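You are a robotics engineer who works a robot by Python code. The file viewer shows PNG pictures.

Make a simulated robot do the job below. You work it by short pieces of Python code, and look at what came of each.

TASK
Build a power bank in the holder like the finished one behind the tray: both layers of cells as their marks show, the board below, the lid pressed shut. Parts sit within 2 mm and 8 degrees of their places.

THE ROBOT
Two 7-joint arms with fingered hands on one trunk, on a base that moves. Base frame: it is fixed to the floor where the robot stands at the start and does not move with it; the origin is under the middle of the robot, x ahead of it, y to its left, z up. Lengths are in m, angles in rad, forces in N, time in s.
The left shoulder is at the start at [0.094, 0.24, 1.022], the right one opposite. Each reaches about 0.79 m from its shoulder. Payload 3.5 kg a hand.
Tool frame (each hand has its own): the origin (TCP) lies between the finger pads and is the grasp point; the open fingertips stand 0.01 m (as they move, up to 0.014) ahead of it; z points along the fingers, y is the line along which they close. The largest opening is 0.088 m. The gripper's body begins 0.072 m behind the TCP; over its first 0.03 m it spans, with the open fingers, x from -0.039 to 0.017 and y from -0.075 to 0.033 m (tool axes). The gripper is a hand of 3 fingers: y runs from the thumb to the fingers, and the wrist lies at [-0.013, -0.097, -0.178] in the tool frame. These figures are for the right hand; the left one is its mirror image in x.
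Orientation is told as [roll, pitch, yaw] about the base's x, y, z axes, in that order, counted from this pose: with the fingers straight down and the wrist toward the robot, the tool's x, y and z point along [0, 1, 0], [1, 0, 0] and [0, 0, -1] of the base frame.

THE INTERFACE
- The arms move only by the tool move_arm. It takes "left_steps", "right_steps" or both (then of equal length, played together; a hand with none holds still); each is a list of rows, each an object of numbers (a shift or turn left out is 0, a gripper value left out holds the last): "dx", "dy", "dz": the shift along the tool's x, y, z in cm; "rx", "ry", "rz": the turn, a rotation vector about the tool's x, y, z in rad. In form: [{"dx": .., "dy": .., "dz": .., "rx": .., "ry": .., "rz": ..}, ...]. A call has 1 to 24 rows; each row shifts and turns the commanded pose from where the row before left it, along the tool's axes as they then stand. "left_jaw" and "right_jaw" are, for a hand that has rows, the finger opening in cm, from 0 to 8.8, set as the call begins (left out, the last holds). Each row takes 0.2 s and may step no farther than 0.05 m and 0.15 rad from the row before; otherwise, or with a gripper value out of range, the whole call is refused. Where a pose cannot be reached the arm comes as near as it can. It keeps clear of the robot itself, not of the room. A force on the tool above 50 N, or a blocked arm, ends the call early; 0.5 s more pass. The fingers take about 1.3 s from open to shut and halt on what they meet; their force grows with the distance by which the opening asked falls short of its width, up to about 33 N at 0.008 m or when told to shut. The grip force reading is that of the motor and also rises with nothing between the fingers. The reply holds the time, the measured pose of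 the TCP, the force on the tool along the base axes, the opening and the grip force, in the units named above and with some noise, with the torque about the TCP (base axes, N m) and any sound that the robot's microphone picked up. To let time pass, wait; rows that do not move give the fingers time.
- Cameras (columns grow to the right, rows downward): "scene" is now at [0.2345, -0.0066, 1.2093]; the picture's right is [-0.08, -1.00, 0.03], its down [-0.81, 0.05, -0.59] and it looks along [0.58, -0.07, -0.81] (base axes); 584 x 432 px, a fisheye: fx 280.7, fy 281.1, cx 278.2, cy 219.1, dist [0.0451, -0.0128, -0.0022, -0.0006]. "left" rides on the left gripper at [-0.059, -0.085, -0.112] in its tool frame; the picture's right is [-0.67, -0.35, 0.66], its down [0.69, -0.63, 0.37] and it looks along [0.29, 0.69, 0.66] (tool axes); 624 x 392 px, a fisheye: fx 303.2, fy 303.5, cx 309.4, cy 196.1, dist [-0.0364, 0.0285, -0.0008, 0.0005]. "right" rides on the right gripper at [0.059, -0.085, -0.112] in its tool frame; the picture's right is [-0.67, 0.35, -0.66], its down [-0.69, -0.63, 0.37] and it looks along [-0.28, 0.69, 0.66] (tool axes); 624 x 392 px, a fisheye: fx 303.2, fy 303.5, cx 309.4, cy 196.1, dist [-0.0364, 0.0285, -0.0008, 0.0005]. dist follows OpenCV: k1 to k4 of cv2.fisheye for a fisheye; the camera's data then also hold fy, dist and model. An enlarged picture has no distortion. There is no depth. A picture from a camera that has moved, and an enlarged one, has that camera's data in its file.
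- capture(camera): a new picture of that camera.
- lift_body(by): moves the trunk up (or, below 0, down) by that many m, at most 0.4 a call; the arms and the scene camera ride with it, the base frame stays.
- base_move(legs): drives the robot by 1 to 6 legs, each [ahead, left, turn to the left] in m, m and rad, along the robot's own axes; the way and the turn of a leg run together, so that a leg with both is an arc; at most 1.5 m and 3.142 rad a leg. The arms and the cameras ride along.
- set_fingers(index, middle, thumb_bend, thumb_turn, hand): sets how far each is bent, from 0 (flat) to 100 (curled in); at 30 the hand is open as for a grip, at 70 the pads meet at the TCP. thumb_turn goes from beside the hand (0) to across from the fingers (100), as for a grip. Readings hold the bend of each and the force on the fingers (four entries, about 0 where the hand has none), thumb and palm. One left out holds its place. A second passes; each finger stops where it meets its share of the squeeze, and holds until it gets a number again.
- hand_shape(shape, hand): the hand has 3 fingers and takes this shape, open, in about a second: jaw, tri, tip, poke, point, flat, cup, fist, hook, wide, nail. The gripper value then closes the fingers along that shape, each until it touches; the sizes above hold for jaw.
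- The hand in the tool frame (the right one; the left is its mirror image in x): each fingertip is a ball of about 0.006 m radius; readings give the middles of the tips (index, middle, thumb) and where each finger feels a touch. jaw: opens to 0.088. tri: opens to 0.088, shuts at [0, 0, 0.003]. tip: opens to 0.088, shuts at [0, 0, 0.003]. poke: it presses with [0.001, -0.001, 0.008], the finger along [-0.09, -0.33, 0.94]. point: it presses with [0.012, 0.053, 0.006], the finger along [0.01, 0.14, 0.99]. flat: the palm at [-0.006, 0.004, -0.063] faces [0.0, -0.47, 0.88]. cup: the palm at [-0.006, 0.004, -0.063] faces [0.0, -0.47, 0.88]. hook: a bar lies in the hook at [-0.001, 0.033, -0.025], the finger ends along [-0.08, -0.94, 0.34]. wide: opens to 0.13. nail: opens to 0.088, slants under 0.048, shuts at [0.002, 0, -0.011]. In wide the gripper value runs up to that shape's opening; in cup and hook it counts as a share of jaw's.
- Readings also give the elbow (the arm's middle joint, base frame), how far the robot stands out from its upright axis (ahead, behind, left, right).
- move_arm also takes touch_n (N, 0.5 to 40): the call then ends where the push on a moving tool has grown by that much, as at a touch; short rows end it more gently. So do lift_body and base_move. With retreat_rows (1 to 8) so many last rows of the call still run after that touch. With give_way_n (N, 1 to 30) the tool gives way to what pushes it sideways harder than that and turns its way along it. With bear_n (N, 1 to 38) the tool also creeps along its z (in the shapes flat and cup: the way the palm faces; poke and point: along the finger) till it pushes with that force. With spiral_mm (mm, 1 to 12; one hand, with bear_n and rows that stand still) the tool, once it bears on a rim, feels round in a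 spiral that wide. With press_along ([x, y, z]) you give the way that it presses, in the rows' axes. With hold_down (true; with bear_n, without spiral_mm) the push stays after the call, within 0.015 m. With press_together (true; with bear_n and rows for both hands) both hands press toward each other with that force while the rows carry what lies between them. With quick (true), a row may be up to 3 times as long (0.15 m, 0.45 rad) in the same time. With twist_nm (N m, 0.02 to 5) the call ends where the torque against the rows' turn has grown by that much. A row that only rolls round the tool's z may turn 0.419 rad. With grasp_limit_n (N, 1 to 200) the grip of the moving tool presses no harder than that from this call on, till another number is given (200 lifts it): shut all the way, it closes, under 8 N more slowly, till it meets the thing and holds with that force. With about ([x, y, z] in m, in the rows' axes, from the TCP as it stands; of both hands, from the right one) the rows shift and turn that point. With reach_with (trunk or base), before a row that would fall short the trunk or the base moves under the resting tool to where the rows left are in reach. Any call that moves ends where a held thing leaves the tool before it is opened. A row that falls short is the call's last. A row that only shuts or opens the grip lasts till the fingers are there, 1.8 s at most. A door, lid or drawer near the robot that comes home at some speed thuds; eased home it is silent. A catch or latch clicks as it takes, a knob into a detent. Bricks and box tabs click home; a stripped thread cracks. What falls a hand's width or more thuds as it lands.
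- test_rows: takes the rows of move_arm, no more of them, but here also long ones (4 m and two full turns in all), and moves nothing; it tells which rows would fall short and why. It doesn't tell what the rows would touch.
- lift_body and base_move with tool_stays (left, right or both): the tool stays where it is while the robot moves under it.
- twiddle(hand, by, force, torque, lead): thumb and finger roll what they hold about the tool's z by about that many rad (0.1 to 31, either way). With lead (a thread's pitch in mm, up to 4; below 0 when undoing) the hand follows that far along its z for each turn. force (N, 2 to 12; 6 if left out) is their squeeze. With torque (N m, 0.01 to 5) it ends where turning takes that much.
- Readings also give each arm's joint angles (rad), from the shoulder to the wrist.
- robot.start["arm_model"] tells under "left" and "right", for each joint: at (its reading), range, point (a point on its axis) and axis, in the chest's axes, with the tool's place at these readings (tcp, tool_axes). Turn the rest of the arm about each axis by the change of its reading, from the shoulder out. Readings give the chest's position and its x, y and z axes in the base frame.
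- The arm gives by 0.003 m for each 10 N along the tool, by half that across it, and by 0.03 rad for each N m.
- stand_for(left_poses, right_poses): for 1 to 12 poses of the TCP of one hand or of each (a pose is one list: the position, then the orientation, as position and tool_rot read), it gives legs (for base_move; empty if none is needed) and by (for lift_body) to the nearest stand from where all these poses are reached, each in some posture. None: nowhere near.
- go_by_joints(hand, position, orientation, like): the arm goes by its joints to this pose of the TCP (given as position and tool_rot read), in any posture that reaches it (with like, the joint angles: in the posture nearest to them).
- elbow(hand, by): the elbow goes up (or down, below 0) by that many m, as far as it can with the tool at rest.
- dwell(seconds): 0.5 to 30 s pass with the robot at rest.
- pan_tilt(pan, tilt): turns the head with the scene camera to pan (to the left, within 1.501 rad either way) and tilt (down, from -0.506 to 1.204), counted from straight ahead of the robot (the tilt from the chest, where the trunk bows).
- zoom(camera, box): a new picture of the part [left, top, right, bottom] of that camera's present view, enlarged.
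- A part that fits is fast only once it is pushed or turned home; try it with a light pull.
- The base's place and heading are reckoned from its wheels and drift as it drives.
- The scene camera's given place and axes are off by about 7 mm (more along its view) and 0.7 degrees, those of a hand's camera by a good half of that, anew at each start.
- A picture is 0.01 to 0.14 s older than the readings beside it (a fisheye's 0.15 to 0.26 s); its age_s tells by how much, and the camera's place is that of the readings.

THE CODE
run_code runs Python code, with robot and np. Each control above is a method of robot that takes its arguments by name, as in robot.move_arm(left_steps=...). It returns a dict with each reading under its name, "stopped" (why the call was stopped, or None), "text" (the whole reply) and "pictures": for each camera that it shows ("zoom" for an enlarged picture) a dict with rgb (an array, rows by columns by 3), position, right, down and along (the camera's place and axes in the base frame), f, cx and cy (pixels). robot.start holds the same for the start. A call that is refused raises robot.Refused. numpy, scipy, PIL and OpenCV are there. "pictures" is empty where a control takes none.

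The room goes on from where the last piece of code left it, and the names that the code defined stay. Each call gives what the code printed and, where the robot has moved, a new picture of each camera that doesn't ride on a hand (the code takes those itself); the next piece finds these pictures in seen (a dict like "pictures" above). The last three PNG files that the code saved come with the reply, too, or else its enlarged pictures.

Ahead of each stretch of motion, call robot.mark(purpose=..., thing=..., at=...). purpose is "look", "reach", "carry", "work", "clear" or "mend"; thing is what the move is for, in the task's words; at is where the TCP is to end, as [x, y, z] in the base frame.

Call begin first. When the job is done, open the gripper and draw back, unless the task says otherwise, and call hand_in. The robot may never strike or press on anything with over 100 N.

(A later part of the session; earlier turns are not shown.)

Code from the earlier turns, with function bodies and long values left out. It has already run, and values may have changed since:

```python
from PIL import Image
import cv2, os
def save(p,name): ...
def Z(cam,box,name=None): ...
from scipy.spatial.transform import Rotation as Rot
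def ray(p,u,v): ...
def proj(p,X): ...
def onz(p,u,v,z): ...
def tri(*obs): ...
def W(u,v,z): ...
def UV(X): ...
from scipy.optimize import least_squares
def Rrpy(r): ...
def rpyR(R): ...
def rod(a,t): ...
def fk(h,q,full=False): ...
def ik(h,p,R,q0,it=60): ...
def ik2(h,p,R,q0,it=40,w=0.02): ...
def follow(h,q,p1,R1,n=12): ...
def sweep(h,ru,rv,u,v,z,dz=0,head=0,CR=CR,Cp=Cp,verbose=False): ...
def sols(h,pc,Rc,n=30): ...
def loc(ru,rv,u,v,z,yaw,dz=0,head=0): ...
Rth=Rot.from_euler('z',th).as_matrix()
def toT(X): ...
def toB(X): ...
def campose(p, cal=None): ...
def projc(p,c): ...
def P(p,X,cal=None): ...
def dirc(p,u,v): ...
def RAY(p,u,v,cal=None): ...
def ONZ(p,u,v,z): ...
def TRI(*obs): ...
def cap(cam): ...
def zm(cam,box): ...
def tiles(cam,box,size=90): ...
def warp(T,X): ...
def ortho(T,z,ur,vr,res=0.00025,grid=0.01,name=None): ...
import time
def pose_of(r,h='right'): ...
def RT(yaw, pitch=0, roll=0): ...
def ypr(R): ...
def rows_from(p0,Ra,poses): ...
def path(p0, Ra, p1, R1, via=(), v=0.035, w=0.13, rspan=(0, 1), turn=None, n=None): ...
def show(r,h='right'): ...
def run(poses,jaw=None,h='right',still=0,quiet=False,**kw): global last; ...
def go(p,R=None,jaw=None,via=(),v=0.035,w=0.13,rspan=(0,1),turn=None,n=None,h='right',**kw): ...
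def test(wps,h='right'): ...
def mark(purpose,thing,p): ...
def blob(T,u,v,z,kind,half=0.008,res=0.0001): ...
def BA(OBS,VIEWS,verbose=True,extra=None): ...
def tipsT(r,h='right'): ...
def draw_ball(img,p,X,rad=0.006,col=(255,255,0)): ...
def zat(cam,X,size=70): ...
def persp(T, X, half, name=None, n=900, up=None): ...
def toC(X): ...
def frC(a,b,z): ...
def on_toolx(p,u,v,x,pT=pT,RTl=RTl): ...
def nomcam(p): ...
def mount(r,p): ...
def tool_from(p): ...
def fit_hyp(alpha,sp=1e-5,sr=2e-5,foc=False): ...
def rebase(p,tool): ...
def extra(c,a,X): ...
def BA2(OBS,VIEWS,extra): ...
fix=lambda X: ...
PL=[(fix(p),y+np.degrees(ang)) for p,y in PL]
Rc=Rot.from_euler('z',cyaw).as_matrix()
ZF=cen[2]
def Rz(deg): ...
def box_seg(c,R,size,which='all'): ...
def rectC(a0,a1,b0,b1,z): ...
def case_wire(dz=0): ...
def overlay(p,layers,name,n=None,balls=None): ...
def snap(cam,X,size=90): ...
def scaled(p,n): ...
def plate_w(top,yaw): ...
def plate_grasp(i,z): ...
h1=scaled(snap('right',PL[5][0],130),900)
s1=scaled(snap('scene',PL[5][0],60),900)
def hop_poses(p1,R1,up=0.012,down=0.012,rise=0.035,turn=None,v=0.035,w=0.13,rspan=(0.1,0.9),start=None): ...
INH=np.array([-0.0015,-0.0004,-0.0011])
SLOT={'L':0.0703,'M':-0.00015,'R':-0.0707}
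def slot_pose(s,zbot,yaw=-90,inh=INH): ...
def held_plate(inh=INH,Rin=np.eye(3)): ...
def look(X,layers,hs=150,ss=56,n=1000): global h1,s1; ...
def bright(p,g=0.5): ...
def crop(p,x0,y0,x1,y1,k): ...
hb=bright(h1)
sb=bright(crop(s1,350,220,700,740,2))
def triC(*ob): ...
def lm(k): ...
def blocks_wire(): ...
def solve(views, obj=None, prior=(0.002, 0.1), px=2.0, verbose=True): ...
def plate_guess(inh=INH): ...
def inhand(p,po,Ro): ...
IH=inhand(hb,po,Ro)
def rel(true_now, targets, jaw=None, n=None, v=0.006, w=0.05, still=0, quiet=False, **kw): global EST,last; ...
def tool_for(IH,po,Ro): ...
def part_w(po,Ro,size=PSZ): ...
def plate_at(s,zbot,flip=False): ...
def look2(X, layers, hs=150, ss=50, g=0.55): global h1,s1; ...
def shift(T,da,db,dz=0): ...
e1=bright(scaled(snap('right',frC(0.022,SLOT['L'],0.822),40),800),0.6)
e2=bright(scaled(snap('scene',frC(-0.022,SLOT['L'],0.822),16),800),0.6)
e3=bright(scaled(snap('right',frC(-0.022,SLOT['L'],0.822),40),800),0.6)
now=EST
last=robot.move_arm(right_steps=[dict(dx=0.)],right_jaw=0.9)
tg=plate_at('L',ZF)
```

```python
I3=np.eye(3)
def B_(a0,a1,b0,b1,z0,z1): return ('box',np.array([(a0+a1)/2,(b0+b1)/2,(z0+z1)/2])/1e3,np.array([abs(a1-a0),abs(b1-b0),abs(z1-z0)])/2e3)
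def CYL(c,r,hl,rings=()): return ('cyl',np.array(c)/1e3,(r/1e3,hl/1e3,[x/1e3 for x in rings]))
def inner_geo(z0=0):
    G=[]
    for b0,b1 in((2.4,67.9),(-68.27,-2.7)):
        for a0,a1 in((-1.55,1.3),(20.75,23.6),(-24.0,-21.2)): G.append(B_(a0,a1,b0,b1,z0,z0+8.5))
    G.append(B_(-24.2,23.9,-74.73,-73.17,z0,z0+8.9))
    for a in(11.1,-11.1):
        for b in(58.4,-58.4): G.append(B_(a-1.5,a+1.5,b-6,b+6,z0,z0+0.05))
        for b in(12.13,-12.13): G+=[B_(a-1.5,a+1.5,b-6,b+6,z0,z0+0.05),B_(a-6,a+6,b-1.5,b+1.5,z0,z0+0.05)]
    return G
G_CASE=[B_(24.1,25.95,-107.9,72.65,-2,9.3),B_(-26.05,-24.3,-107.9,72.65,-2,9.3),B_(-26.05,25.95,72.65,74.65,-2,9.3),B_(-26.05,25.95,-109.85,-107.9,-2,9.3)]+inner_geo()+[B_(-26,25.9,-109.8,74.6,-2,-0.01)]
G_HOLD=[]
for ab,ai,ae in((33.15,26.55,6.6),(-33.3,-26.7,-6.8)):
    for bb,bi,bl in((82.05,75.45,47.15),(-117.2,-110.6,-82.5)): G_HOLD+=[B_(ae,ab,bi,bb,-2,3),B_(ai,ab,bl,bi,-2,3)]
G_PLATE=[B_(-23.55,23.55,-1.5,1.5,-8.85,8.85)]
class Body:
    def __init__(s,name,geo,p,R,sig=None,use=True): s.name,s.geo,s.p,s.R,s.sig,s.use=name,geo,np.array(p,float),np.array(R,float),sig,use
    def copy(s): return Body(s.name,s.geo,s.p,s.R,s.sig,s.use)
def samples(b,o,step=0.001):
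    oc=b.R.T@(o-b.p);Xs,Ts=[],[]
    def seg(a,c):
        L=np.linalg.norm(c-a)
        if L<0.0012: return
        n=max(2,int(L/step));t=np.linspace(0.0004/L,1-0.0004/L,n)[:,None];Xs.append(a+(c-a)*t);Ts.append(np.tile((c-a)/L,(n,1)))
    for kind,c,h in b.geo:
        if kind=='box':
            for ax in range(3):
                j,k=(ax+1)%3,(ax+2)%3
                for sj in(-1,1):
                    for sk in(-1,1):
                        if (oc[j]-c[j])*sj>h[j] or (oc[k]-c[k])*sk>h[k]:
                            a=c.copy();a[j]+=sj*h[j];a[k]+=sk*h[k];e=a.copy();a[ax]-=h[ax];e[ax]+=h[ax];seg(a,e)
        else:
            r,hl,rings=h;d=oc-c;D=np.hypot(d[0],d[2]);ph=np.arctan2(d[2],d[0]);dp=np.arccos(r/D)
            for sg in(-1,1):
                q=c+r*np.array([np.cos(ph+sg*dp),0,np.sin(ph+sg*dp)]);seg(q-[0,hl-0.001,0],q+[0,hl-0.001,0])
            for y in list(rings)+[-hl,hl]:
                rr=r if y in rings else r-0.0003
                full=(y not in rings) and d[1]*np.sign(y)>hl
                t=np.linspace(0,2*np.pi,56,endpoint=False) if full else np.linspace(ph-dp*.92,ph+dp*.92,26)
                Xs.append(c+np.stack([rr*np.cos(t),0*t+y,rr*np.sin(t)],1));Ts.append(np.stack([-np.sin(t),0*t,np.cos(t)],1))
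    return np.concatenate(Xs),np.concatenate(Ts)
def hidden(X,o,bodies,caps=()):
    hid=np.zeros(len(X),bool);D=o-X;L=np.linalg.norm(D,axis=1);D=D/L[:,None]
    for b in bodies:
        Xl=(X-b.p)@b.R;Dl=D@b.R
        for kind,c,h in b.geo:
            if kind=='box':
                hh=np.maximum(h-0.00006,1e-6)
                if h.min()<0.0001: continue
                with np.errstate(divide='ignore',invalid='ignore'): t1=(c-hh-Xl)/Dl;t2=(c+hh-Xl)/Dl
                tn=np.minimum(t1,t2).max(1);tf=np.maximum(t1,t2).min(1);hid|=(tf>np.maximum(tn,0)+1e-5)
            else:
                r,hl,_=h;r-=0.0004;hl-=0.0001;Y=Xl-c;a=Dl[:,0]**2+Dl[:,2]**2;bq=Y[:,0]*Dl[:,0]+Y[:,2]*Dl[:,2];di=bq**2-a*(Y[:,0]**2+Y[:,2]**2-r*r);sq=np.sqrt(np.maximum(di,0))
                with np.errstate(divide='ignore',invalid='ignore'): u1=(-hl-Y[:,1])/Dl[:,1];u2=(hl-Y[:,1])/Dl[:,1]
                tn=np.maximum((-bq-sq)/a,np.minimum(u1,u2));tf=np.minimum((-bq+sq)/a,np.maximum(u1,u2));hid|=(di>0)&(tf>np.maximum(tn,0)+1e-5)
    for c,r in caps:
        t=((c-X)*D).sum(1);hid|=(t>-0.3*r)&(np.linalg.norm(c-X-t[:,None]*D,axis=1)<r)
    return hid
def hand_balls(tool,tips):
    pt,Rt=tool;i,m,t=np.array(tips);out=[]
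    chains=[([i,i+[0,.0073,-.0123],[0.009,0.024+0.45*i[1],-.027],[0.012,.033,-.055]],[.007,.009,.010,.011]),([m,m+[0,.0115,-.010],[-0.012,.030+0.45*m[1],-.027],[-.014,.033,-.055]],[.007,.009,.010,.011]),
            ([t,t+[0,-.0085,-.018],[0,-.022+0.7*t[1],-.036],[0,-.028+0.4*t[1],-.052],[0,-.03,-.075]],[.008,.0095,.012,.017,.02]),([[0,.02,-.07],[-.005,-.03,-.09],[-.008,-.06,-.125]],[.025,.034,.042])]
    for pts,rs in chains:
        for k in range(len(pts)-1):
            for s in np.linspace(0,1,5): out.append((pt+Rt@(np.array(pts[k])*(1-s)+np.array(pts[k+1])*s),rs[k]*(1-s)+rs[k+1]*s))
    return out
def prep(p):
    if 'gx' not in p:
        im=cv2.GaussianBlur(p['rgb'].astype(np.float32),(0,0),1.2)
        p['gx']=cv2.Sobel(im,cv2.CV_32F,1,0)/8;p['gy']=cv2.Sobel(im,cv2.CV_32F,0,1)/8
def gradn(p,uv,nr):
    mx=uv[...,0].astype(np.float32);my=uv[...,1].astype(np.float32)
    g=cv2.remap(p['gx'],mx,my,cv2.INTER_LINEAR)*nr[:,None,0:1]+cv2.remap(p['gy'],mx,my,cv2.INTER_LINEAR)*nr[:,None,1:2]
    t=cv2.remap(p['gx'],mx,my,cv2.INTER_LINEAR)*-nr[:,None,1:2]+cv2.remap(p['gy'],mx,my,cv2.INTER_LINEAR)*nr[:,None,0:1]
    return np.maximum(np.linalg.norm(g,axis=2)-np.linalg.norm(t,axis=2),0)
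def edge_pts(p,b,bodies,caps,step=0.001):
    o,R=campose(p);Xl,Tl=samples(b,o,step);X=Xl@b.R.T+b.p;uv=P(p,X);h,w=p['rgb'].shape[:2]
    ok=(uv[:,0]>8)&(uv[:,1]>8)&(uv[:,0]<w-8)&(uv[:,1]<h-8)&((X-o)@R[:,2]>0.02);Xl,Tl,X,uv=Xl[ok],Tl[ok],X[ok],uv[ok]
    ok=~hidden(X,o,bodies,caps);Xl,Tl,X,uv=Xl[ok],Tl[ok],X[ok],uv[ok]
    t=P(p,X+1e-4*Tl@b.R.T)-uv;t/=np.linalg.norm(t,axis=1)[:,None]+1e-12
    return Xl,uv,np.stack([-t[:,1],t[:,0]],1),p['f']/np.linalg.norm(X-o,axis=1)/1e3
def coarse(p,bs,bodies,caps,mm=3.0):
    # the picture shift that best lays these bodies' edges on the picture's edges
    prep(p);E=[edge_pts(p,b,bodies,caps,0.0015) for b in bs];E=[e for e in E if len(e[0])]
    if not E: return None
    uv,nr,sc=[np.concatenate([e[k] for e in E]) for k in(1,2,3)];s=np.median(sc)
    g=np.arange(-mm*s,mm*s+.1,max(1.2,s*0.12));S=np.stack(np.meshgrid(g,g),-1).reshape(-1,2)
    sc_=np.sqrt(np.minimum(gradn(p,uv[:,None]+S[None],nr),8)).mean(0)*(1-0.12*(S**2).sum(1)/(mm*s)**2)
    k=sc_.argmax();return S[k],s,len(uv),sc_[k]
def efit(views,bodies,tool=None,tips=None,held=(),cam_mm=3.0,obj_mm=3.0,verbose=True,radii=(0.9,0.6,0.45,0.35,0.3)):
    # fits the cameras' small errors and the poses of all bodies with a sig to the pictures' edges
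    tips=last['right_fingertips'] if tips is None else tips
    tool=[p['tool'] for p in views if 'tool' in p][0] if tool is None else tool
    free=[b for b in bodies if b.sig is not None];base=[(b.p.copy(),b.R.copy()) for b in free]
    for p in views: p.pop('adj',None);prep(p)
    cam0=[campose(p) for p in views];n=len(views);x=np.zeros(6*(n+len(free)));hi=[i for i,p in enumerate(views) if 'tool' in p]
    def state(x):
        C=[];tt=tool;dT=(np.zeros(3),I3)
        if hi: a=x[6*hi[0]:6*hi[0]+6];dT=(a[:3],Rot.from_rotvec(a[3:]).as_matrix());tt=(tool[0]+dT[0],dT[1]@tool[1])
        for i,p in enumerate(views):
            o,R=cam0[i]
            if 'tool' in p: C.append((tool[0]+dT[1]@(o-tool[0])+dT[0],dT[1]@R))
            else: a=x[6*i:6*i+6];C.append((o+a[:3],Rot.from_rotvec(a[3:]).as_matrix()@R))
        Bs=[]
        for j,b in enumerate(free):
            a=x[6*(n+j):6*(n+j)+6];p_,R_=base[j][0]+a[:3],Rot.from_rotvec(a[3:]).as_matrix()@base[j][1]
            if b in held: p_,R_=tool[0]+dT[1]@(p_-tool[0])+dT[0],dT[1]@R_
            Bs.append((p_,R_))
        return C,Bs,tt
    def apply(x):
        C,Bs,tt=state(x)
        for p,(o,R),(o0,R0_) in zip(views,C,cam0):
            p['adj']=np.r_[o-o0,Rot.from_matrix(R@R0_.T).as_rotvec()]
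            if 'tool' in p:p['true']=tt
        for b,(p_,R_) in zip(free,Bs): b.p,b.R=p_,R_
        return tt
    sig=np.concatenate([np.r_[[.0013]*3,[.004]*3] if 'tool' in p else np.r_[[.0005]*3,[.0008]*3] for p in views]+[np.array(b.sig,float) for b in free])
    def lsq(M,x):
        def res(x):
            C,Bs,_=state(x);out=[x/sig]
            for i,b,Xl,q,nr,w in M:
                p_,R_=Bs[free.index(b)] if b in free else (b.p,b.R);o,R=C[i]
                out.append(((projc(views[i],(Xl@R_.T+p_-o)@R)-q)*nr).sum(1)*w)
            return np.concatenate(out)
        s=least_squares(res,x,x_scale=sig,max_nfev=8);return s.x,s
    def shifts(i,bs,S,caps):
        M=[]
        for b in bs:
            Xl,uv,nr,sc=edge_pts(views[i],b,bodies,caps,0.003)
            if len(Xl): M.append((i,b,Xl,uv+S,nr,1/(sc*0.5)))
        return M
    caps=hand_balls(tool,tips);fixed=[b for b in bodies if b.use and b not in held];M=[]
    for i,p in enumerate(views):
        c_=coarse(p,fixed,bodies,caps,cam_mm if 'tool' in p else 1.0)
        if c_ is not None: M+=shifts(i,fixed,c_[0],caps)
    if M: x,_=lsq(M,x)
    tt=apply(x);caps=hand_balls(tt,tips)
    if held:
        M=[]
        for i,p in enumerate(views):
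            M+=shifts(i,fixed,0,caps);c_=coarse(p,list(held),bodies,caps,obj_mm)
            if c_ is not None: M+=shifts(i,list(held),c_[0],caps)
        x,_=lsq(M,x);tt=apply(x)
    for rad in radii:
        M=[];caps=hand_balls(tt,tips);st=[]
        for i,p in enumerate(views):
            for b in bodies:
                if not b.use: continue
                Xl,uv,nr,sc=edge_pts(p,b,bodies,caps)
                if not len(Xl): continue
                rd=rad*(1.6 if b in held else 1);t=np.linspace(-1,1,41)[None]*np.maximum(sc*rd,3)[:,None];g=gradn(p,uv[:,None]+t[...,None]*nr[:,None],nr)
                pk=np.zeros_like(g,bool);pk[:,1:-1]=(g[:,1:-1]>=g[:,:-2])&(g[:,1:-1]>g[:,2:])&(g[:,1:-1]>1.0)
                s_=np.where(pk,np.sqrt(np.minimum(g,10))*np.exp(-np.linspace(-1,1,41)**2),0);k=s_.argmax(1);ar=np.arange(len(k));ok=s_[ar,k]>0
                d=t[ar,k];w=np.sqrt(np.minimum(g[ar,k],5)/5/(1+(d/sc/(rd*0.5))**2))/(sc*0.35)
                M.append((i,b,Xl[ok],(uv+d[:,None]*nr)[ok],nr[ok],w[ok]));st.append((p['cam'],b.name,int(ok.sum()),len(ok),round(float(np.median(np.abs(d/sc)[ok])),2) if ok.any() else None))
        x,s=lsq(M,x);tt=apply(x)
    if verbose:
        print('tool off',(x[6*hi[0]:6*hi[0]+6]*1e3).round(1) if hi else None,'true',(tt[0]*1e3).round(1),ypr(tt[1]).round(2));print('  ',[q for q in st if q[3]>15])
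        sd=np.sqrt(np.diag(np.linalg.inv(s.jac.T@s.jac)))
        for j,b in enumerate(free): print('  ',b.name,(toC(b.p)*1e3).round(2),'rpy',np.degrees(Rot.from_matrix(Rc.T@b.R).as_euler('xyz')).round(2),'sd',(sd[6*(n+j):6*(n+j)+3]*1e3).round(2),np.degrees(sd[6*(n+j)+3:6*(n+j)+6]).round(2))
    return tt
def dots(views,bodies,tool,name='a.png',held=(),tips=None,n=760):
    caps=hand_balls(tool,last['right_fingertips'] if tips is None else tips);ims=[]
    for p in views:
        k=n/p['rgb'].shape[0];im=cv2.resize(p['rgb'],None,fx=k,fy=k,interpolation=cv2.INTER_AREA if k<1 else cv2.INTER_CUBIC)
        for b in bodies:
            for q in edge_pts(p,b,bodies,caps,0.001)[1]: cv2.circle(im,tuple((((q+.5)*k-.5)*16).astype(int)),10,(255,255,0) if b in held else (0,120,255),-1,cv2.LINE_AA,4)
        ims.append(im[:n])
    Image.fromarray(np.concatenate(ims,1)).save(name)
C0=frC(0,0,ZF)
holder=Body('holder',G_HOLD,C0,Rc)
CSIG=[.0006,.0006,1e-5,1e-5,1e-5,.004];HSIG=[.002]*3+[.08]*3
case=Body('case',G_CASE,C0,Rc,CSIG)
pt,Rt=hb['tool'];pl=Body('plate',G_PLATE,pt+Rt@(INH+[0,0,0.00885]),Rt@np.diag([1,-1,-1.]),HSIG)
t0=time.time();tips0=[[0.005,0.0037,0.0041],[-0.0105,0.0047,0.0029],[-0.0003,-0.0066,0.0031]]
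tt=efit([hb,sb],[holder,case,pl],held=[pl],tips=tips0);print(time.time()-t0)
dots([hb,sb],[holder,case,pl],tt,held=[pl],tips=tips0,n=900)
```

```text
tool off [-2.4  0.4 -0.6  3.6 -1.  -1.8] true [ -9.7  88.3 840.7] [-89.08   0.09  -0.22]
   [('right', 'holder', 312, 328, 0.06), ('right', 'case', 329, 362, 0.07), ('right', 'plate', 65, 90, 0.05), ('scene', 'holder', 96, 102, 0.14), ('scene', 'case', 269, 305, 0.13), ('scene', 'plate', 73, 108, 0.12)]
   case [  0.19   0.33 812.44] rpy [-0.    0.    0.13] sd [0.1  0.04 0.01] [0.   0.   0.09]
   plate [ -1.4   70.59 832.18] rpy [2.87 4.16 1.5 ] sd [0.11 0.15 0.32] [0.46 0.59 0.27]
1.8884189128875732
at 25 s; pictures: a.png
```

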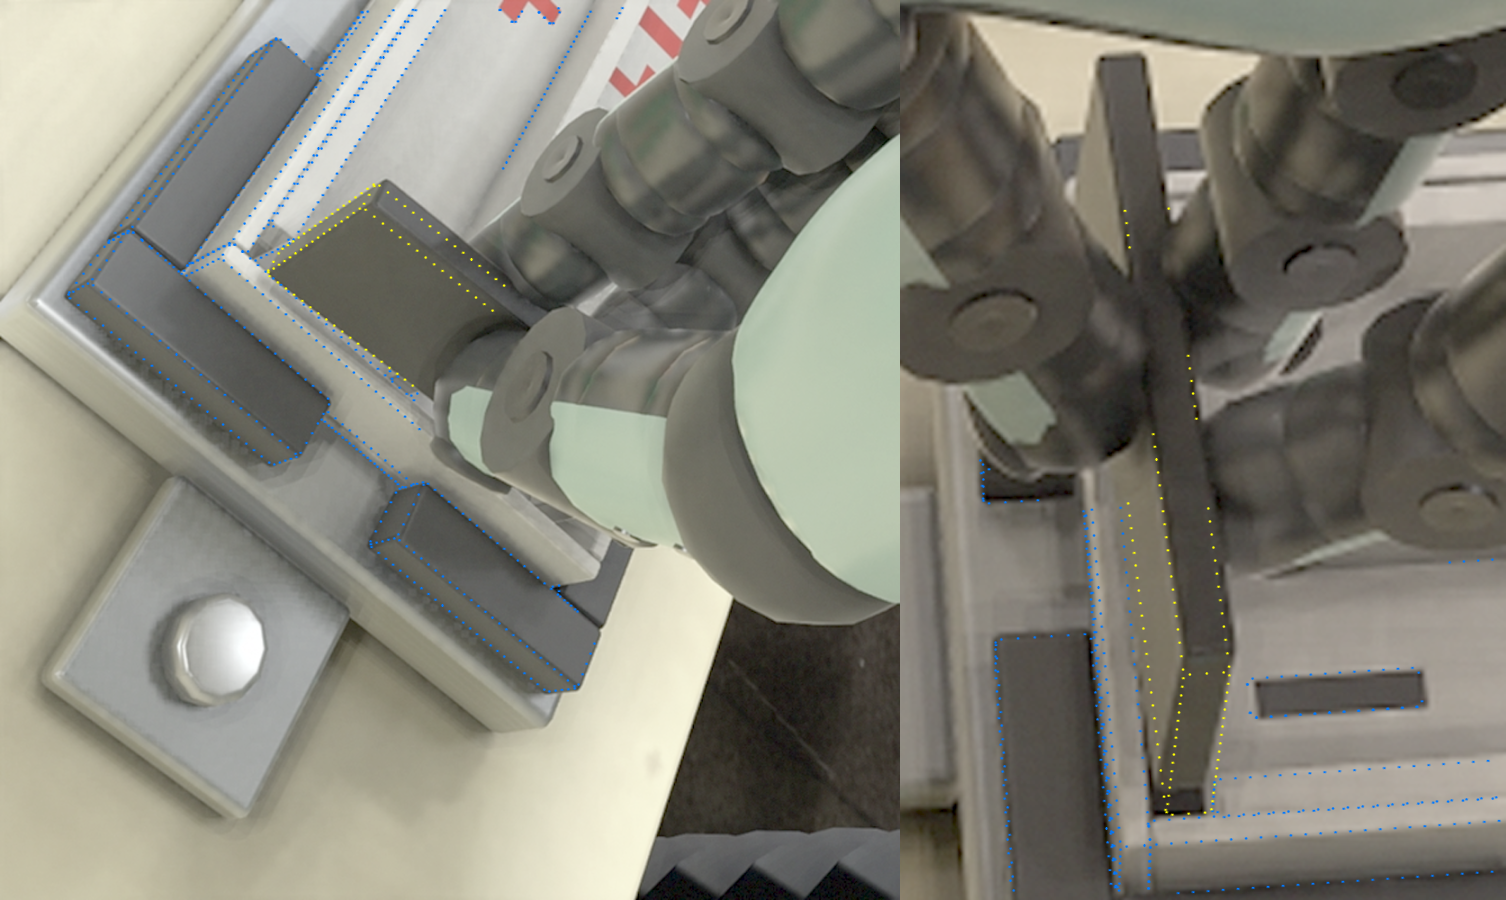

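```python
def hand_balls(tool,tips):
    pt,Rt=tool;i,m,t=np.array(tips);out=[]
    chains=[([i,i+[0,.0073,-.0123],[0.009,0.024+0.45*i[1],-.027],[0.012,.033,-.055]],[.0062,.008,.009,.010]),([m,m+[0,.0115,-.010],[-0.012,.030+0.45*m[1],-.027],[-.014,.033,-.055]],[.0062,.008,.009,.010]),
            ([t,t+[0,-.0085,-.018],[0,-.022+0.7*t[1],-.036],[0,-.028+0.4*t[1],-.052],[0,-.03,-.075]],[.007,.0085,.010,.015,.016]),([[0,.02,-.075],[-.003,-.03,-.092],[-.008,-.06,-.125]],[.018,.024,.038])]
    for pts,rs in chains:
        for k in range(len(pts)-1):
            for s in np.linspace(0,1,5): out.append((pt+Rt@(np.array(pts[k])*(1-s)+np.array(pts[k+1])*s),rs[k]*(1-s)+rs[k+1]*s))
    return out
def pscore(views,b,E,Xs):
    # Xs: N x 6 changes of the part's pose
    Rn=Rot.from_rotvec(Xs[:,3:]).as_matrix()@b.R;pn=b.p+Xs[:,:3];tot=0;cnt=0
    for p,(Xl,uv,nr,sc) in zip(views,E):
        if not len(Xl): continue
        o,R=campose(p);X=np.einsum('nij,kj->kni',Rn,Xl)+pn[None];q=projc(p,(X-o)@R)
        tot=tot+np.log1p(np.minimum(gradn(p,q,nr),8)/0.7).sum(0);cnt+=len(Xl)
    return tot/max(cnt,1)-0.004*((Xs/np.array(b.sig))**2).sum(1)
def psearch(views,b,bodies,caps,N=12000,seed=0):
    rg=np.random.default_rng(seed);E=[edge_pts(p,b,bodies,caps,0.0012) for p in views];sg=np.array(b.sig)*0.8
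    Xs=rg.normal(size=(N,6))*sg;Xs[0]=0;s=pscore(views,b,E,Xs)
    for k,f in enumerate((0.35,0.25,0.18,0.12,0.08,0.05,0.03)):
        keep=np.argsort(-s)[:(300,150,80,40,20,10,5)[k]];Y=np.repeat(Xs[keep],6000//len(keep),0);Y=np.r_[Xs[keep],Y+rg.normal(size=Y.shape)*sg*f]
        Xs,s=Y,pscore(views,b,E,Y)
    k=s.argmax();return Xs[k],s[k]
def fit_all(views,world,part=None,tips=None,verbose=True,cam_mm=3.0):
    tips=last['right_fingertips'] if tips is None else tips
    if part is None: return efit(views,world,tips=tips,verbose=verbose,cam_mm=cam_mm)
    tool=[p['tool'] for p in views if 'tool' in p][0]
    gh=part.copy();gh.use=False;gh.sig=None
    tt=efit(views,world+[gh],tips=tips,verbose=verbose,cam_mm=cam_mm);dR=tt[1]@tool[1].T
    part.p,part.R=tt[0]+dR@(part.p-tool[0]),dR@part.R;caps=hand_balls(tt,tips);res=[]
    for seed in range(3): res.append(psearch(views,part,world+[part],caps,seed=seed))
    x,s=max(res,key=lambda t:t[1]);part.p=part.p+x[:3];part.R=Rot.from_rotvec(x[3:]).as_matrix()@part.R
    sg=part.sig;part.sig=np.array(sg)*0.25;x2,s2=psearch(views,part,world+[part],caps,4000);part.sig=sg
    part.p=part.p+x2[:3];part.R=Rot.from_rotvec(x2[3:]).as_matrix()@part.R
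    if verbose: print('   scores',[round(float(t[1]),2) for t in res],round(float(s2),2));report(part,tt)
    return tt
def report(part,tt=None):
    print('  ',part.name,(toC(part.p)*1e3).round(2),'rpy',np.degrees(Rot.from_matrix(Rc.T@part.R).as_euler('xyz')).round(2),end=' ')
    if tt is not None: print('in hand',(tt[1].T@(part.p-tt[0])*1e3).round(2),end='')
    print()
def click_part(part,obs,tt=None,px=2.0):
    # obs: [(picture,[(point or edge of the part in mm,(u,v))])], with the cameras held as they are
    def res(x):
        po=part.p+x[:3];Ro=Rot.from_rotvec(x[3:]).as_matrix()@part.R;out=[x/np.array(part.sig)/2]
        for p,O_ in obs:
            for k,uv in O_:
                if not np.isscalar(k[0]):
                    q=P(p,np.array(k)/1e3@Ro.T+po);t=q[1]-q[0];t/=np.linalg.norm(t);out.append([(t[0]*(uv[1]-q[0][1])-t[1]*(uv[0]-q[0][0]))/px,0])
                else: out.append((P(p,po+Ro@(np.array(k)/1e3))-uv)/px)
        return np.concatenate(out)
    s=least_squares(res,np.zeros(6),x_scale=0.001,loss='soft_l1',f_scale=2);x=s.x
    print('px',(np.linalg.norm(res(x)[6:].reshape(-1,2),axis=1)*px).round(1))
    part.p=part.p+x[:3];part.R=Rot.from_rotvec(x[3:]).as_matrix()@part.R;report(part,tt)
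case=Body('case',G_CASE,C0,Rc,CSIG)
pt,Rt=hb['tool'];pl=Body('plate',G_PLATE,pt+Rt@(INH+[0,0,0.00885]),Rt@np.diag([1,-1,-1.]),HSIG)
t0=time.time();tt=fit_all([hb,sb],[holder,case],pl,tips=tips0);print(time.time()-t0)
dots([hb,sb],[holder,case,pl],tt,held=[pl],tips=tips0,n=700)
```

```text
tool off [-2.6  0.2 -1.2 -0.9 -3.4 -0.9] true [ -9.9  88.2 840.1] [-89.03  -0.17  -0.09]
   [('right', 'holder', 325, 338, 0.07), ('right', 'case', 347, 402, 0.07), ('scene', 'holder', 112, 128, 0.13), ('scene', 'case', 279, 336, 0.12)]
   case [  0.17   0.26 812.44] rpy [-0.    0.    0.14] sd [0.1  0.04 0.01] [0.   0.   0.09]
   scores [1.93, 1.93, 1.93] 1.97
   plate [ -0.81  71.35 834.05] rpy [5.62 2.75 2.65] in hand [-1.42 -2.31  6.08]
13.67678427696228
at 25 s; pictures: a.png
```

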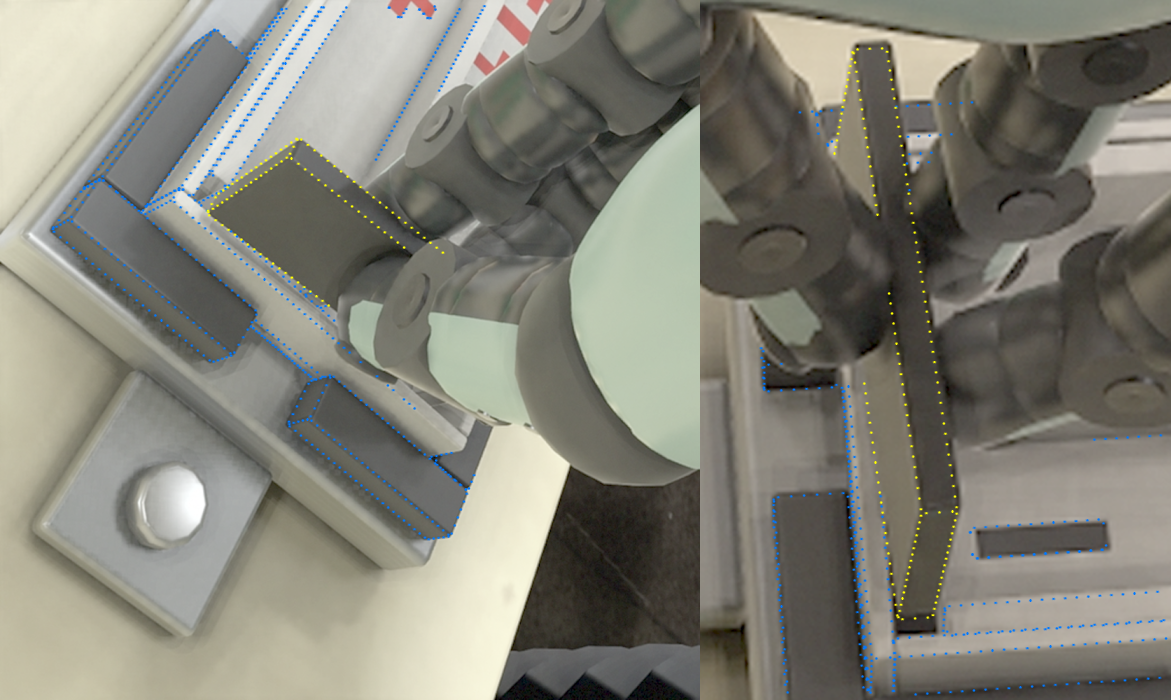

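```python
def fly(poses,jaw=None,still=0,quiet=False,**kw):
    global last,EST
    rows=rows_from(*EST,poses)+[dict(dx=0.)]*still;before=pose_of(last);E0=EST
    while rows:
        part,rows=rows[:24],rows[24:];a={'right_steps':part,**kw}
        if jaw is not None:a['right_jaw']=jaw
        last=robot.move_arm(**a)
        if last['stopped']:break
    EST=(np.array(poses[-1][0],float),poses[-1][1])
    now=pose_of(last)
    if last['stopped']: EST=(E0[0]+now[0]-before[0],now[1]@before[1].T@E0[1])
    if not quiet or last['stopped']: brief(last)
    return last
def brief(r):
    p,R=pose_of(r)
    print('t',r['time_s'],'read',(p*1e3).round(1),ypr(R).round(1),'est',(EST[0]*1e3).round(1),'F',(np.array(r['right_wrist_force'])@Rth).round(1),'w',r['right_gripper_width'],'g',r['right_grip_force'],'ff',r['right_finger forces'],'STOP '+r['stopped'][:90] if r['stopped'] else '')
    base=set(robot.start.keys())|{'left_mean force','right joints allow a turn about the tool\'s z of'}
    for ln in r['text'].split('\n'):
        if ln.split(':')[0] not in base and not ln.startswith('stopped in'): print('   >',ln)
def line(p1,R1=None,v=0.007,n=None,start=None):
    s=EST if start is None else start
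    return path(s[0],s[1],np.array(p1,float),s[1] if R1 is None else R1,v=v,w=0.06,n=n)
def pics(X,hs=150,ss=50,g=0.55):
    global h1,s1
    h1=bright(scaled(snap('right',X,hs),1000),g);s1=bright(scaled(snap('scene',X,ss),1000),g)
    rd=pose_of(last);d=np.linalg.norm(rd[0]-EST[0])
    rebase(h1,EST if d<0.004 else rd)
    if d>=0.004: print('estimate and reading differ',d)
    return [h1,s1]
def survey(X,world,part=None,hs=150,ss=50,name='a.png',n=760,g=0.55):
    global EST
    V=pics(X,hs,ss,g)
    if part is not None and h1['tool'][0] is not EST[0]: pass
    tt=fit_all(V,world,part);EST=tt
    dots(V,world+([part] if part else []),tt,name,held=[part] if part else [],n=n)
    return tt
plates=[Body('p%d'%(i+1),G_PLATE,PL[i][0]-[0,0,0.00885],Rz(PL[i][1])) for i in range(6)]
case=Body('case',G_CASE,C0,Rc,CSIG)
LSIG=[.0004,.0006,.0005,.04,.005,.015]
plates[5].p,plates[5].R=plate_at('L',ZF);plates[5].sig=LSIG
rebase(h1,pose_of(last));EST=efit([h1,s1],[holder,case,plates[5]])
plates[5].sig=None
POFF=np.array([-0.0015,-0.0012,0])
p,R=plate_grasp(4,0.835)
mark('reach','red contact plate',plate_grasp(4,0.8212)[0])
fly(hop_poses(p,R,up=0.014,down=0.01,rise=0.02,start=EST),still=1)
plates[4].sig=[.0007,.0007,1e-5,.02,1e-5,.015]
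survey(PL[4][0],plates[:5])
```

```text
tool off [-1.7 -1.  -0.3  4.4  4.9 -1. ] true [ -7.7  88.2 828.6] [-91.82  -4.8    2.23]
   [('right', 'holder', 173, 224, 0.12), ('right', 'case', 352, 403, 0.07), ('right', 'p6', 81, 83, 0.05), ('scene', 'holder', 233, 290, 0.12), ('scene', 'case', 789, 968, 0.13), ('scene', 'p6', 143, 183, 0.05)]
   case [ -0.18  -0.48 812.45] rpy [ 0.   -0.    0.21] sd [0.08 0.04 0.01] [0.   0.   0.06]
   p6 [ -0.07  69.96 821.68] rpy [ 0.35 -0.1   0.15] sd [0.11 0.05 0.14] [0.23 0.25 0.14]
t 27.5 read [115.5 -73.4 837.4] [-83.5  -0.1  -0.1] est [111.7 -73.5 835. ] F [ 0.8  0.4 -0.1] w 0.0082 g 0.1 ff [0.1, 0.0, 0.0, 0.0, 0.1, 0.1] 
estimate and reading differ 0.004464467539869281
tool off [-1.9 -0.7  0.5 -5.3 -3.7 -3.4] true [113.6 -74.2 837.9] [-83.73  -0.44   0.12]
   [('right', 'p3', 65, 65, 0.05), ('right', 'p4', 182, 201, 0.07), ('right', 'p5', 102, 127, 0.07), ('scene', 'p2', 111, 117, 0.13), ('scene', 'p3', 173, 201, 0.06), ('scene', 'p4', 175, 201, 0.09), ('scene', 'p5', 138, 150, 0.09)]
   p5 [118.31 -93.32 812.16] rpy [ 0.3  -0.04  6.28] sd [0.09 0.05 0.01] [0.26 0.   0.15]
at 28 s; pictures: scene, a.png
```

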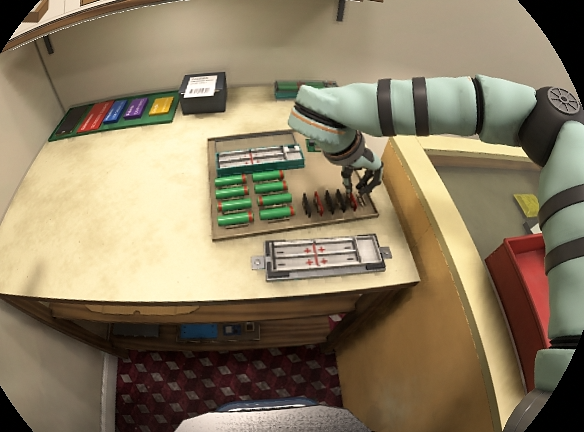

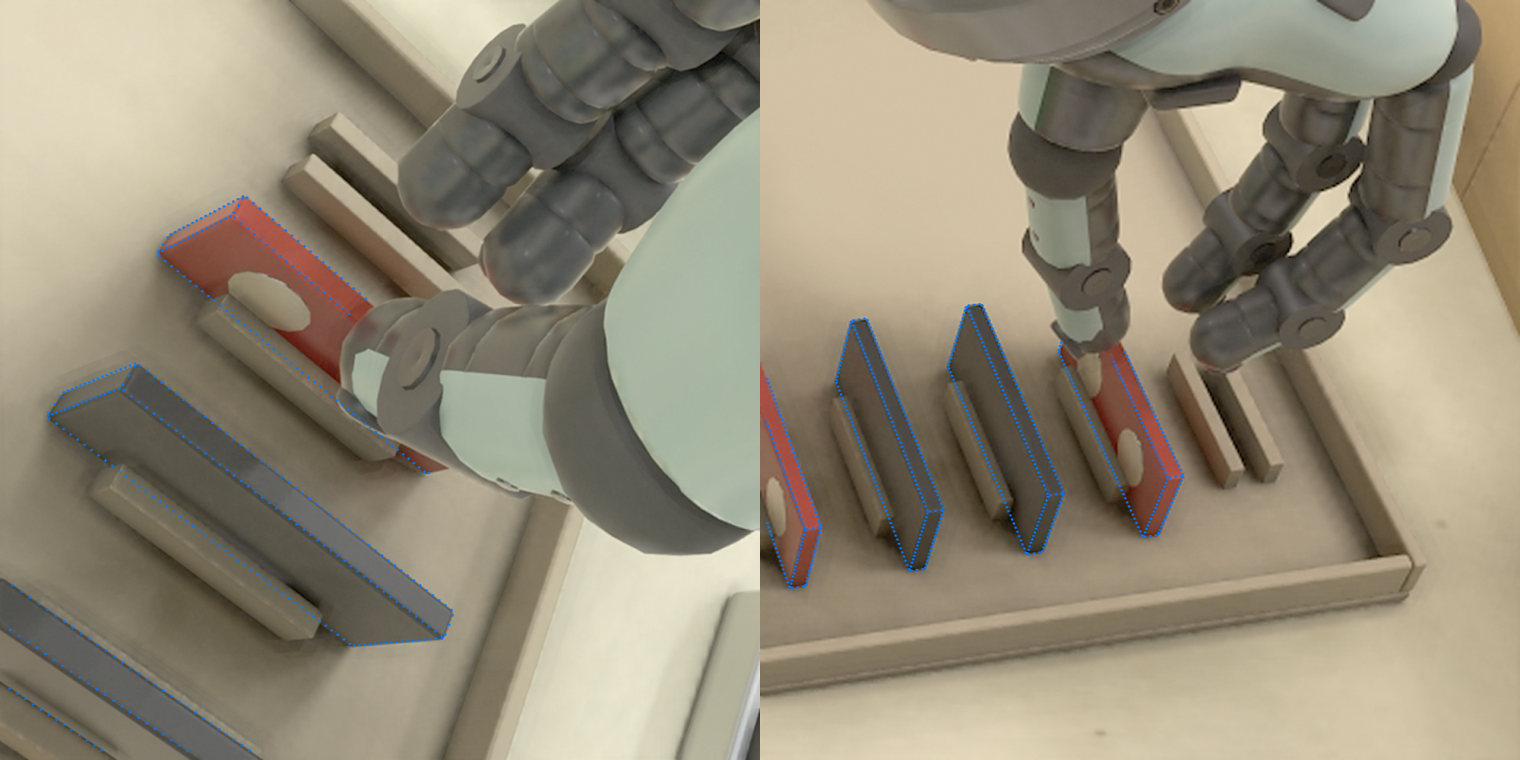

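```python
def plate_pick(b,z=0.8212):
    yaw=np.degrees(np.arctan2(b.R[1,0],b.R[0,0]));R=RT(yaw-90);p=b.p-R@POFF;p[2]=z
    fly(line(p,R),touch_n=3)
    assert not last['stopped']
    shut(10)
def shut(n):
    global last
    last=robot.move_arm(right_steps=[dict(dx=0.)],right_jaw=0,grasp_limit_n=n);brief(last);print('   tips',last['right_fingertips'])
def in_case(a,b,z,R=I3): return case.p+case.R@np.array([a,b,z])/1e3,case.R@R
SL={'L':70.3,'M':-0.15,'R':-70.7}
def carried(name,geo,IH,sig=HSIG): return Body(name,geo,EST[0]+EST[1]@IH[0],EST[1]@IH[1],sig)
def rebody(b,IH): b.p,b.R=EST[0]+EST[1]@IH[0],EST[1]@IH[1]
def ih(b): return EST[1].T@(b.p-EST[0]),EST[1].T@b.R
IHP=(np.array([-0.0015,-0.002,0.0077]),IH[1].copy())
plate_pick(plates[4])
mark('carry','red contact plate',tool_for(IHP,*in_case(-0.1,SL['M'],8.85+3))[0])
fly(hop_poses(*tool_for(IHP,*in_case(-0.1,SL['M'],8.85+9.3+3.5)),up=0.012,down=0.01,rise=0.02,start=EST),still=1)
pl=carried('red',G_PLATE,IHP)
survey(frC(0,0,0.826),[holder,case,plates[5]],pl,hs=170,ss=60)
```

```text
t 28.9 read [111.7 -71.7 819.5] [-82.4   0.3  -0. ] est [111.8 -73.5 821.2] F [ 0.4  0.2 -0.5] w 0.0082 g 0.1 ff [0.0, 0.0, 0.0, 0.1, 0.0, 0.1] 
t 29.8 read [111.8 -71.8 819.4] [-82.4   0.3  -0. ] est [111.8 -73.5 821.2] F [-1.5 -0.1  0.4] w 0.0004 g 10.3 ff [5.5, 2.9, 0.1, 0.0, 8.5, 0.0] 
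   > right_mean force: [-0.21, -0.16, 0.34]
   > right_touch: [[0.0055, 0.0029, 0.0034], [-0.01, 0.0011, 0.0025], [0.0003, -0.0017, 0.0026]]
   tips [[0.005, 0.0061, 0.0035], [-0.0095, 0.0065, 0.0035], [0.0004, -0.0047, 0.0009]]
t 32.1 read [-10.9  16.1 842.4] [-91.3  -5.    2. ] est [ -8.6  17.1 842. ] F [ 0.3 -0.6  0.8] w 0.0005 g 10.3 ff [6.1, 3.3, 0.0, 0.0, 9.5, 0.0] 
   > right_touch: [[0.0046, 0.0034, 0.0024], [-0.009, 0.0024, 0.0031], [-0.0004, -0.0009, 0.0029]]
tool off [-1.5  0.6 -0.7 -1.5  8.2  0.7] true [-10.   17.7 841.3] [-91.54  -5.1    1.76]
   [('right', 'case', 777, 1517, 0.13), ('scene', 'holder', 62, 63, 0.11), ('scene', 'case', 1467, 1592, 0.15)]
   case [ -0.33  -0.3  812.45] rpy [ 0.   -0.    0.09] sd [0.09 0.12 0.01] [0.   0.   0.05]
   scores [1.75, 1.75, 1.75] 1.72
   red [ -1.66  -2.21 833.33] rpy [ 0.45 -1.95 -3.29] in hand [-1.27  0.18  7.94]
at 32 s; pictures: scene, a.png
```

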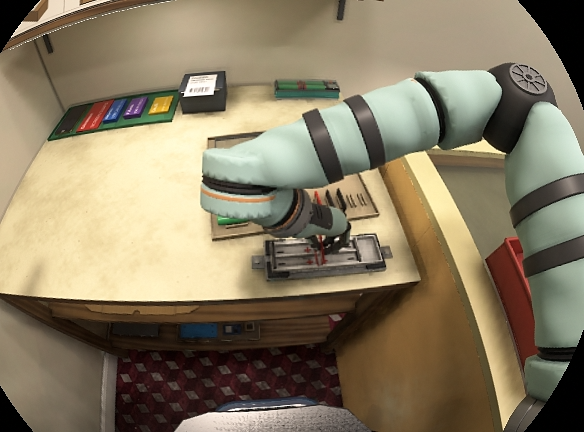

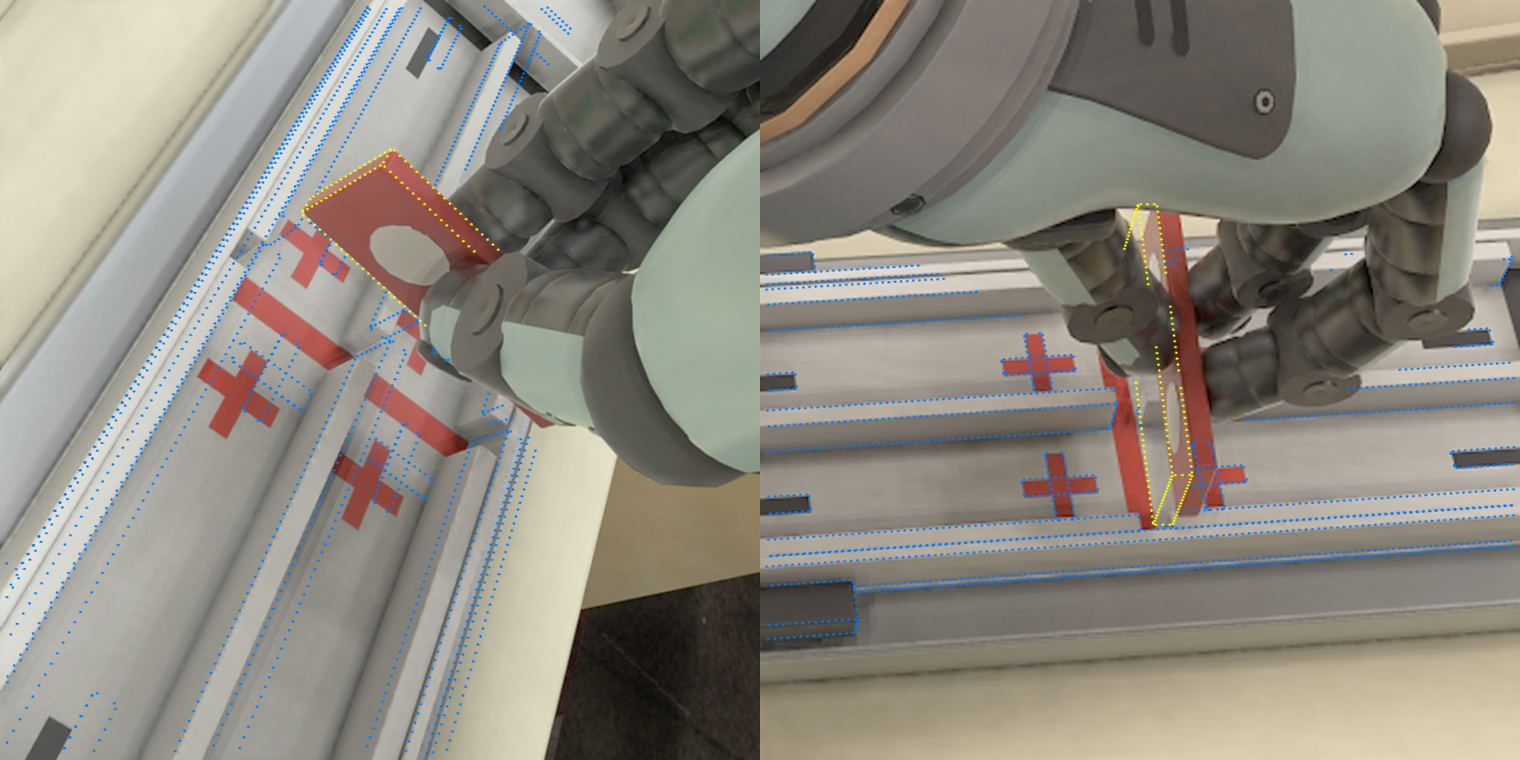

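```python
def cam_search(p,bodies,caps,mm=5.5,zmm=3.5):
    prep(p);o,R=campose(p);Xs=[];Ns=[]
    for b in bodies:
        if not b.use: continue
        Xl,uv,nr,sc=edge_pts(p,b,bodies,caps,0.002)
        if len(Xl): Xs.append(Xl@b.R.T+b.p);Ns.append(nr)
    X=np.concatenate(Xs);nr=np.concatenate(Ns)
    # balance the edge directions, so that long parallel edges do not outvote the short ones
    an=np.arctan2(nr[:,1],nr[:,0])%np.pi;dn=np.abs(an[:,None]-an[None]);dn=np.minimum(dn,np.pi-dn);w=1/np.sqrt((dn<0.3).sum(1));w/=w.sum()
    im=cv2.GaussianBlur(p['rgb'].astype(np.float32),(0,0),2.5);q=dict(gx=cv2.Sobel(im,cv2.CV_32F,1,0)/8,gy=cv2.Sobel(im,cv2.CV_32F,0,1)/8)
    def sc_(D,pp,k):
        out=[]
        for i in range(0,len(D),2000):
            uv=projc(p,(X[:,None]-o-D[None,i:i+2000])@R);out.append(w@np.log1p(np.minimum(gradn(pp,uv,nr),8)/k))
        return np.concatenate(out)
    g=np.arange(-mm,mm+.01,0.4);D=np.stack(np.meshgrid(g,g,np.arange(-zmm,zmm+.01,0.7)),-1).reshape(-1,3)/1e3
    s=sc_(D,q,0.5);D=D[np.argsort(-s)[:100]];rg=np.random.default_rng(0)
    for f in(0.3,0.15):
        D=np.repeat(D,20,0)+rg.normal(size=(len(D)*20,3))*f/1e3;s=sc_(D,p,0.7)-0.002*((D*1e3)**2).sum(1)/2;D=D[np.argsort(-s)[:50]]
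    return D[0]
def fit_all(views,world,part=None,tips=None,verbose=True):
    tips=last['right_fingertips'] if tips is None else tips
    hv=[p for p in views if 'tool' in p];tool=hv[0]['tool'];W=list(world)
    if part is not None: gh=part.copy();gh.use=False;gh.sig=None;W.append(gh)
    hv[0].pop('adj',None);d=cam_search(hv[0],W,hand_balls(tool,tips))
    for p in hv: rebase(p,(tool[0]+d,tool[1]))
    if part is not None: gh.p=gh.p+d
    if verbose: print('coarse',(d*1e3).round(1))
    tt=efit(views,W,tips=tips,verbose=verbose,cam_mm=0.3)
    if part is None: return tt
    dR=tt[1]@tool[1].T;part.p,part.R=tt[0]+dR@(part.p-tool[0]),dR@part.R;caps=hand_balls(tt,tips);res=[]
    for seed in range(3): res.append(psearch(views,part,world+[part],caps,seed=seed))
    x,s=max(res,key=lambda t:t[1]);part.p=part.p+x[:3];part.R=Rot.from_rotvec(x[3:]).as_matrix()@part.R
    sg=part.sig;part.sig=np.array(sg)*0.25;x2,s2=psearch(views,part,world+[part],caps,4000);part.sig=sg
    part.p=part.p+x2[:3];part.R=Rot.from_rotvec(x2[3:]).as_matrix()@part.R
    if verbose: print('   scores',[round(float(t[1]),2) for t in res],round(float(s2),2));report(part,tt)
    return tt
def refit(world,part=None,IHg=None,n=760):
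    global EST
    EST=h1['tool']
    if part is not None: rebody(part,IHg)
    EST=fit_all([h1,s1],world,part);dots([h1,s1],world+([part] if part else []),EST,held=[part] if part else [],n=n)
refit([holder,case,plates[5]],pl,IHP)
```

```text
coarse [-3.8 -2.5  1.7]
tool off [-0.1 -0.2 -0.2  4.1 -4.1  2.2] true [-12.5  14.4 843.5] [-91.52  -4.75   2.46]
   [('right', 'case', 1511, 1631, 0.06), ('scene', 'holder', 53, 54, 0.11), ('scene', 'case', 1405, 1515, 0.15)]
   case [ -0.34  -0.26 812.45] rpy [ 0.   -0.    0.06] sd [0.1  0.12 0.01] [0.   0.   0.05]
   scores [1.91, 1.91, 1.91] 2.04
   red [ -3.42  -4.58 837.12] rpy [-0.35 -3.   -2.17] in hand [-0.64 -0.6   6.38]
at 32 s; pictures: a.png
```

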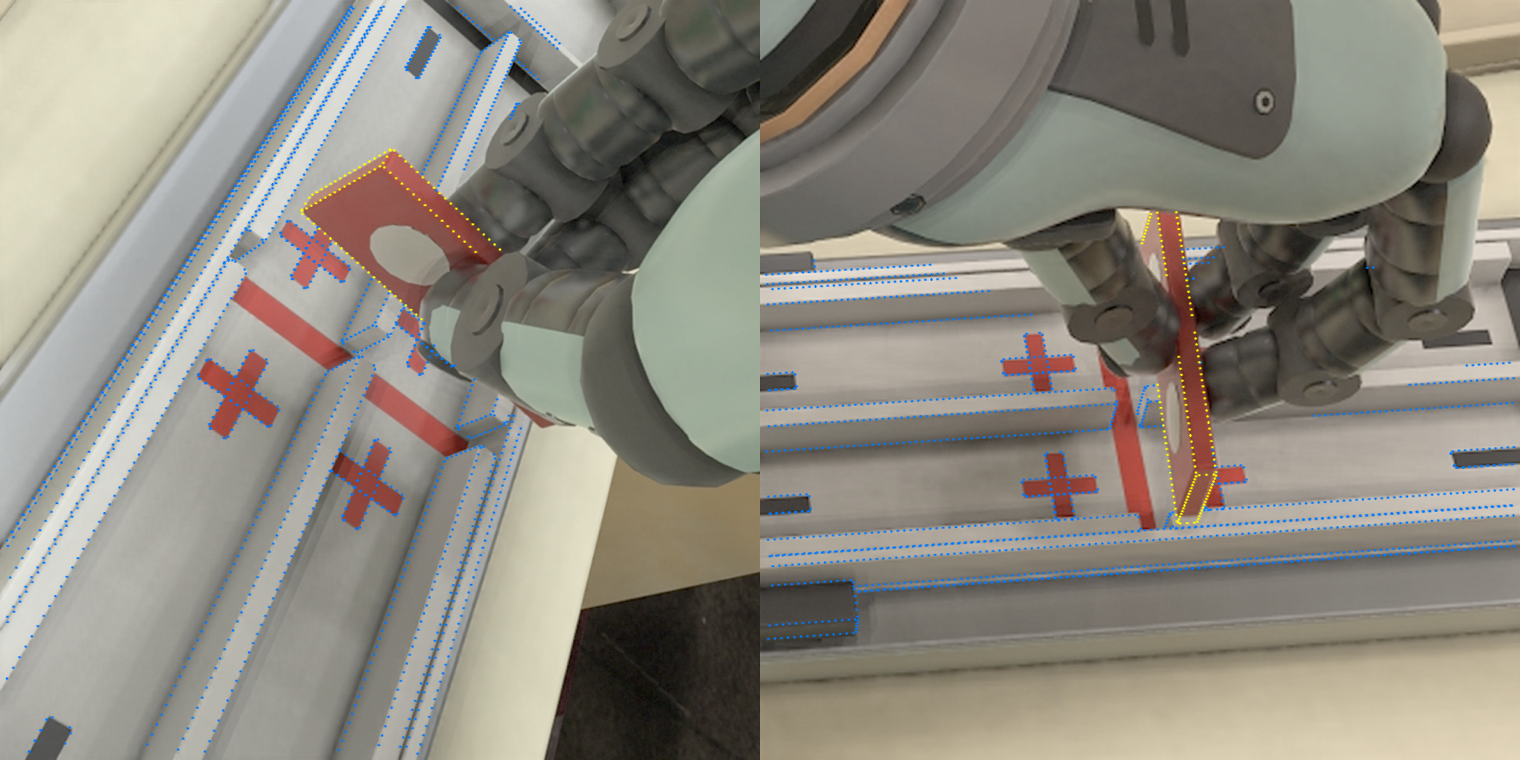

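```python
def closeup(part,world,half=0.032,n=760,name='a.png',k=None):
    global hc,sc
    out=[]
    for p in(h1,s1):
        c_=P(p,part.p);o,_=campose(p);r_=half*p['f']/np.linalg.norm(part.p-o)
        x0,y0=int(max(0,min(c_[0]-r_,1000-2*r_))),int(max(0,min(c_[1]-r_,1000-2*r_)));w=int(min(2*r_,1000))
        q=crop({k_:v for k_,v in p.items() if k_ not in('gx','gy')},x0,y0,x0+w,y0+w,n/w);out.append(q)
    hc,sc=out;caps=hand_balls(EST,last['right_fingertips']);ims=[]
    for p in out:
        im=p['rgb'].copy()
        for q in edge_pts(p,part,world+[part],caps,0.002)[1]: cv2.circle(im,tuple((q*16).astype(int)),14,(255,255,0),-1,cv2.LINE_AA,4)
        ims.append(im[:n,:n])
    Image.fromarray(np.concatenate(ims,1)).save(name)
closeup(pl,[holder,case])
```

```text
at 32 s; pictures: a.png
```

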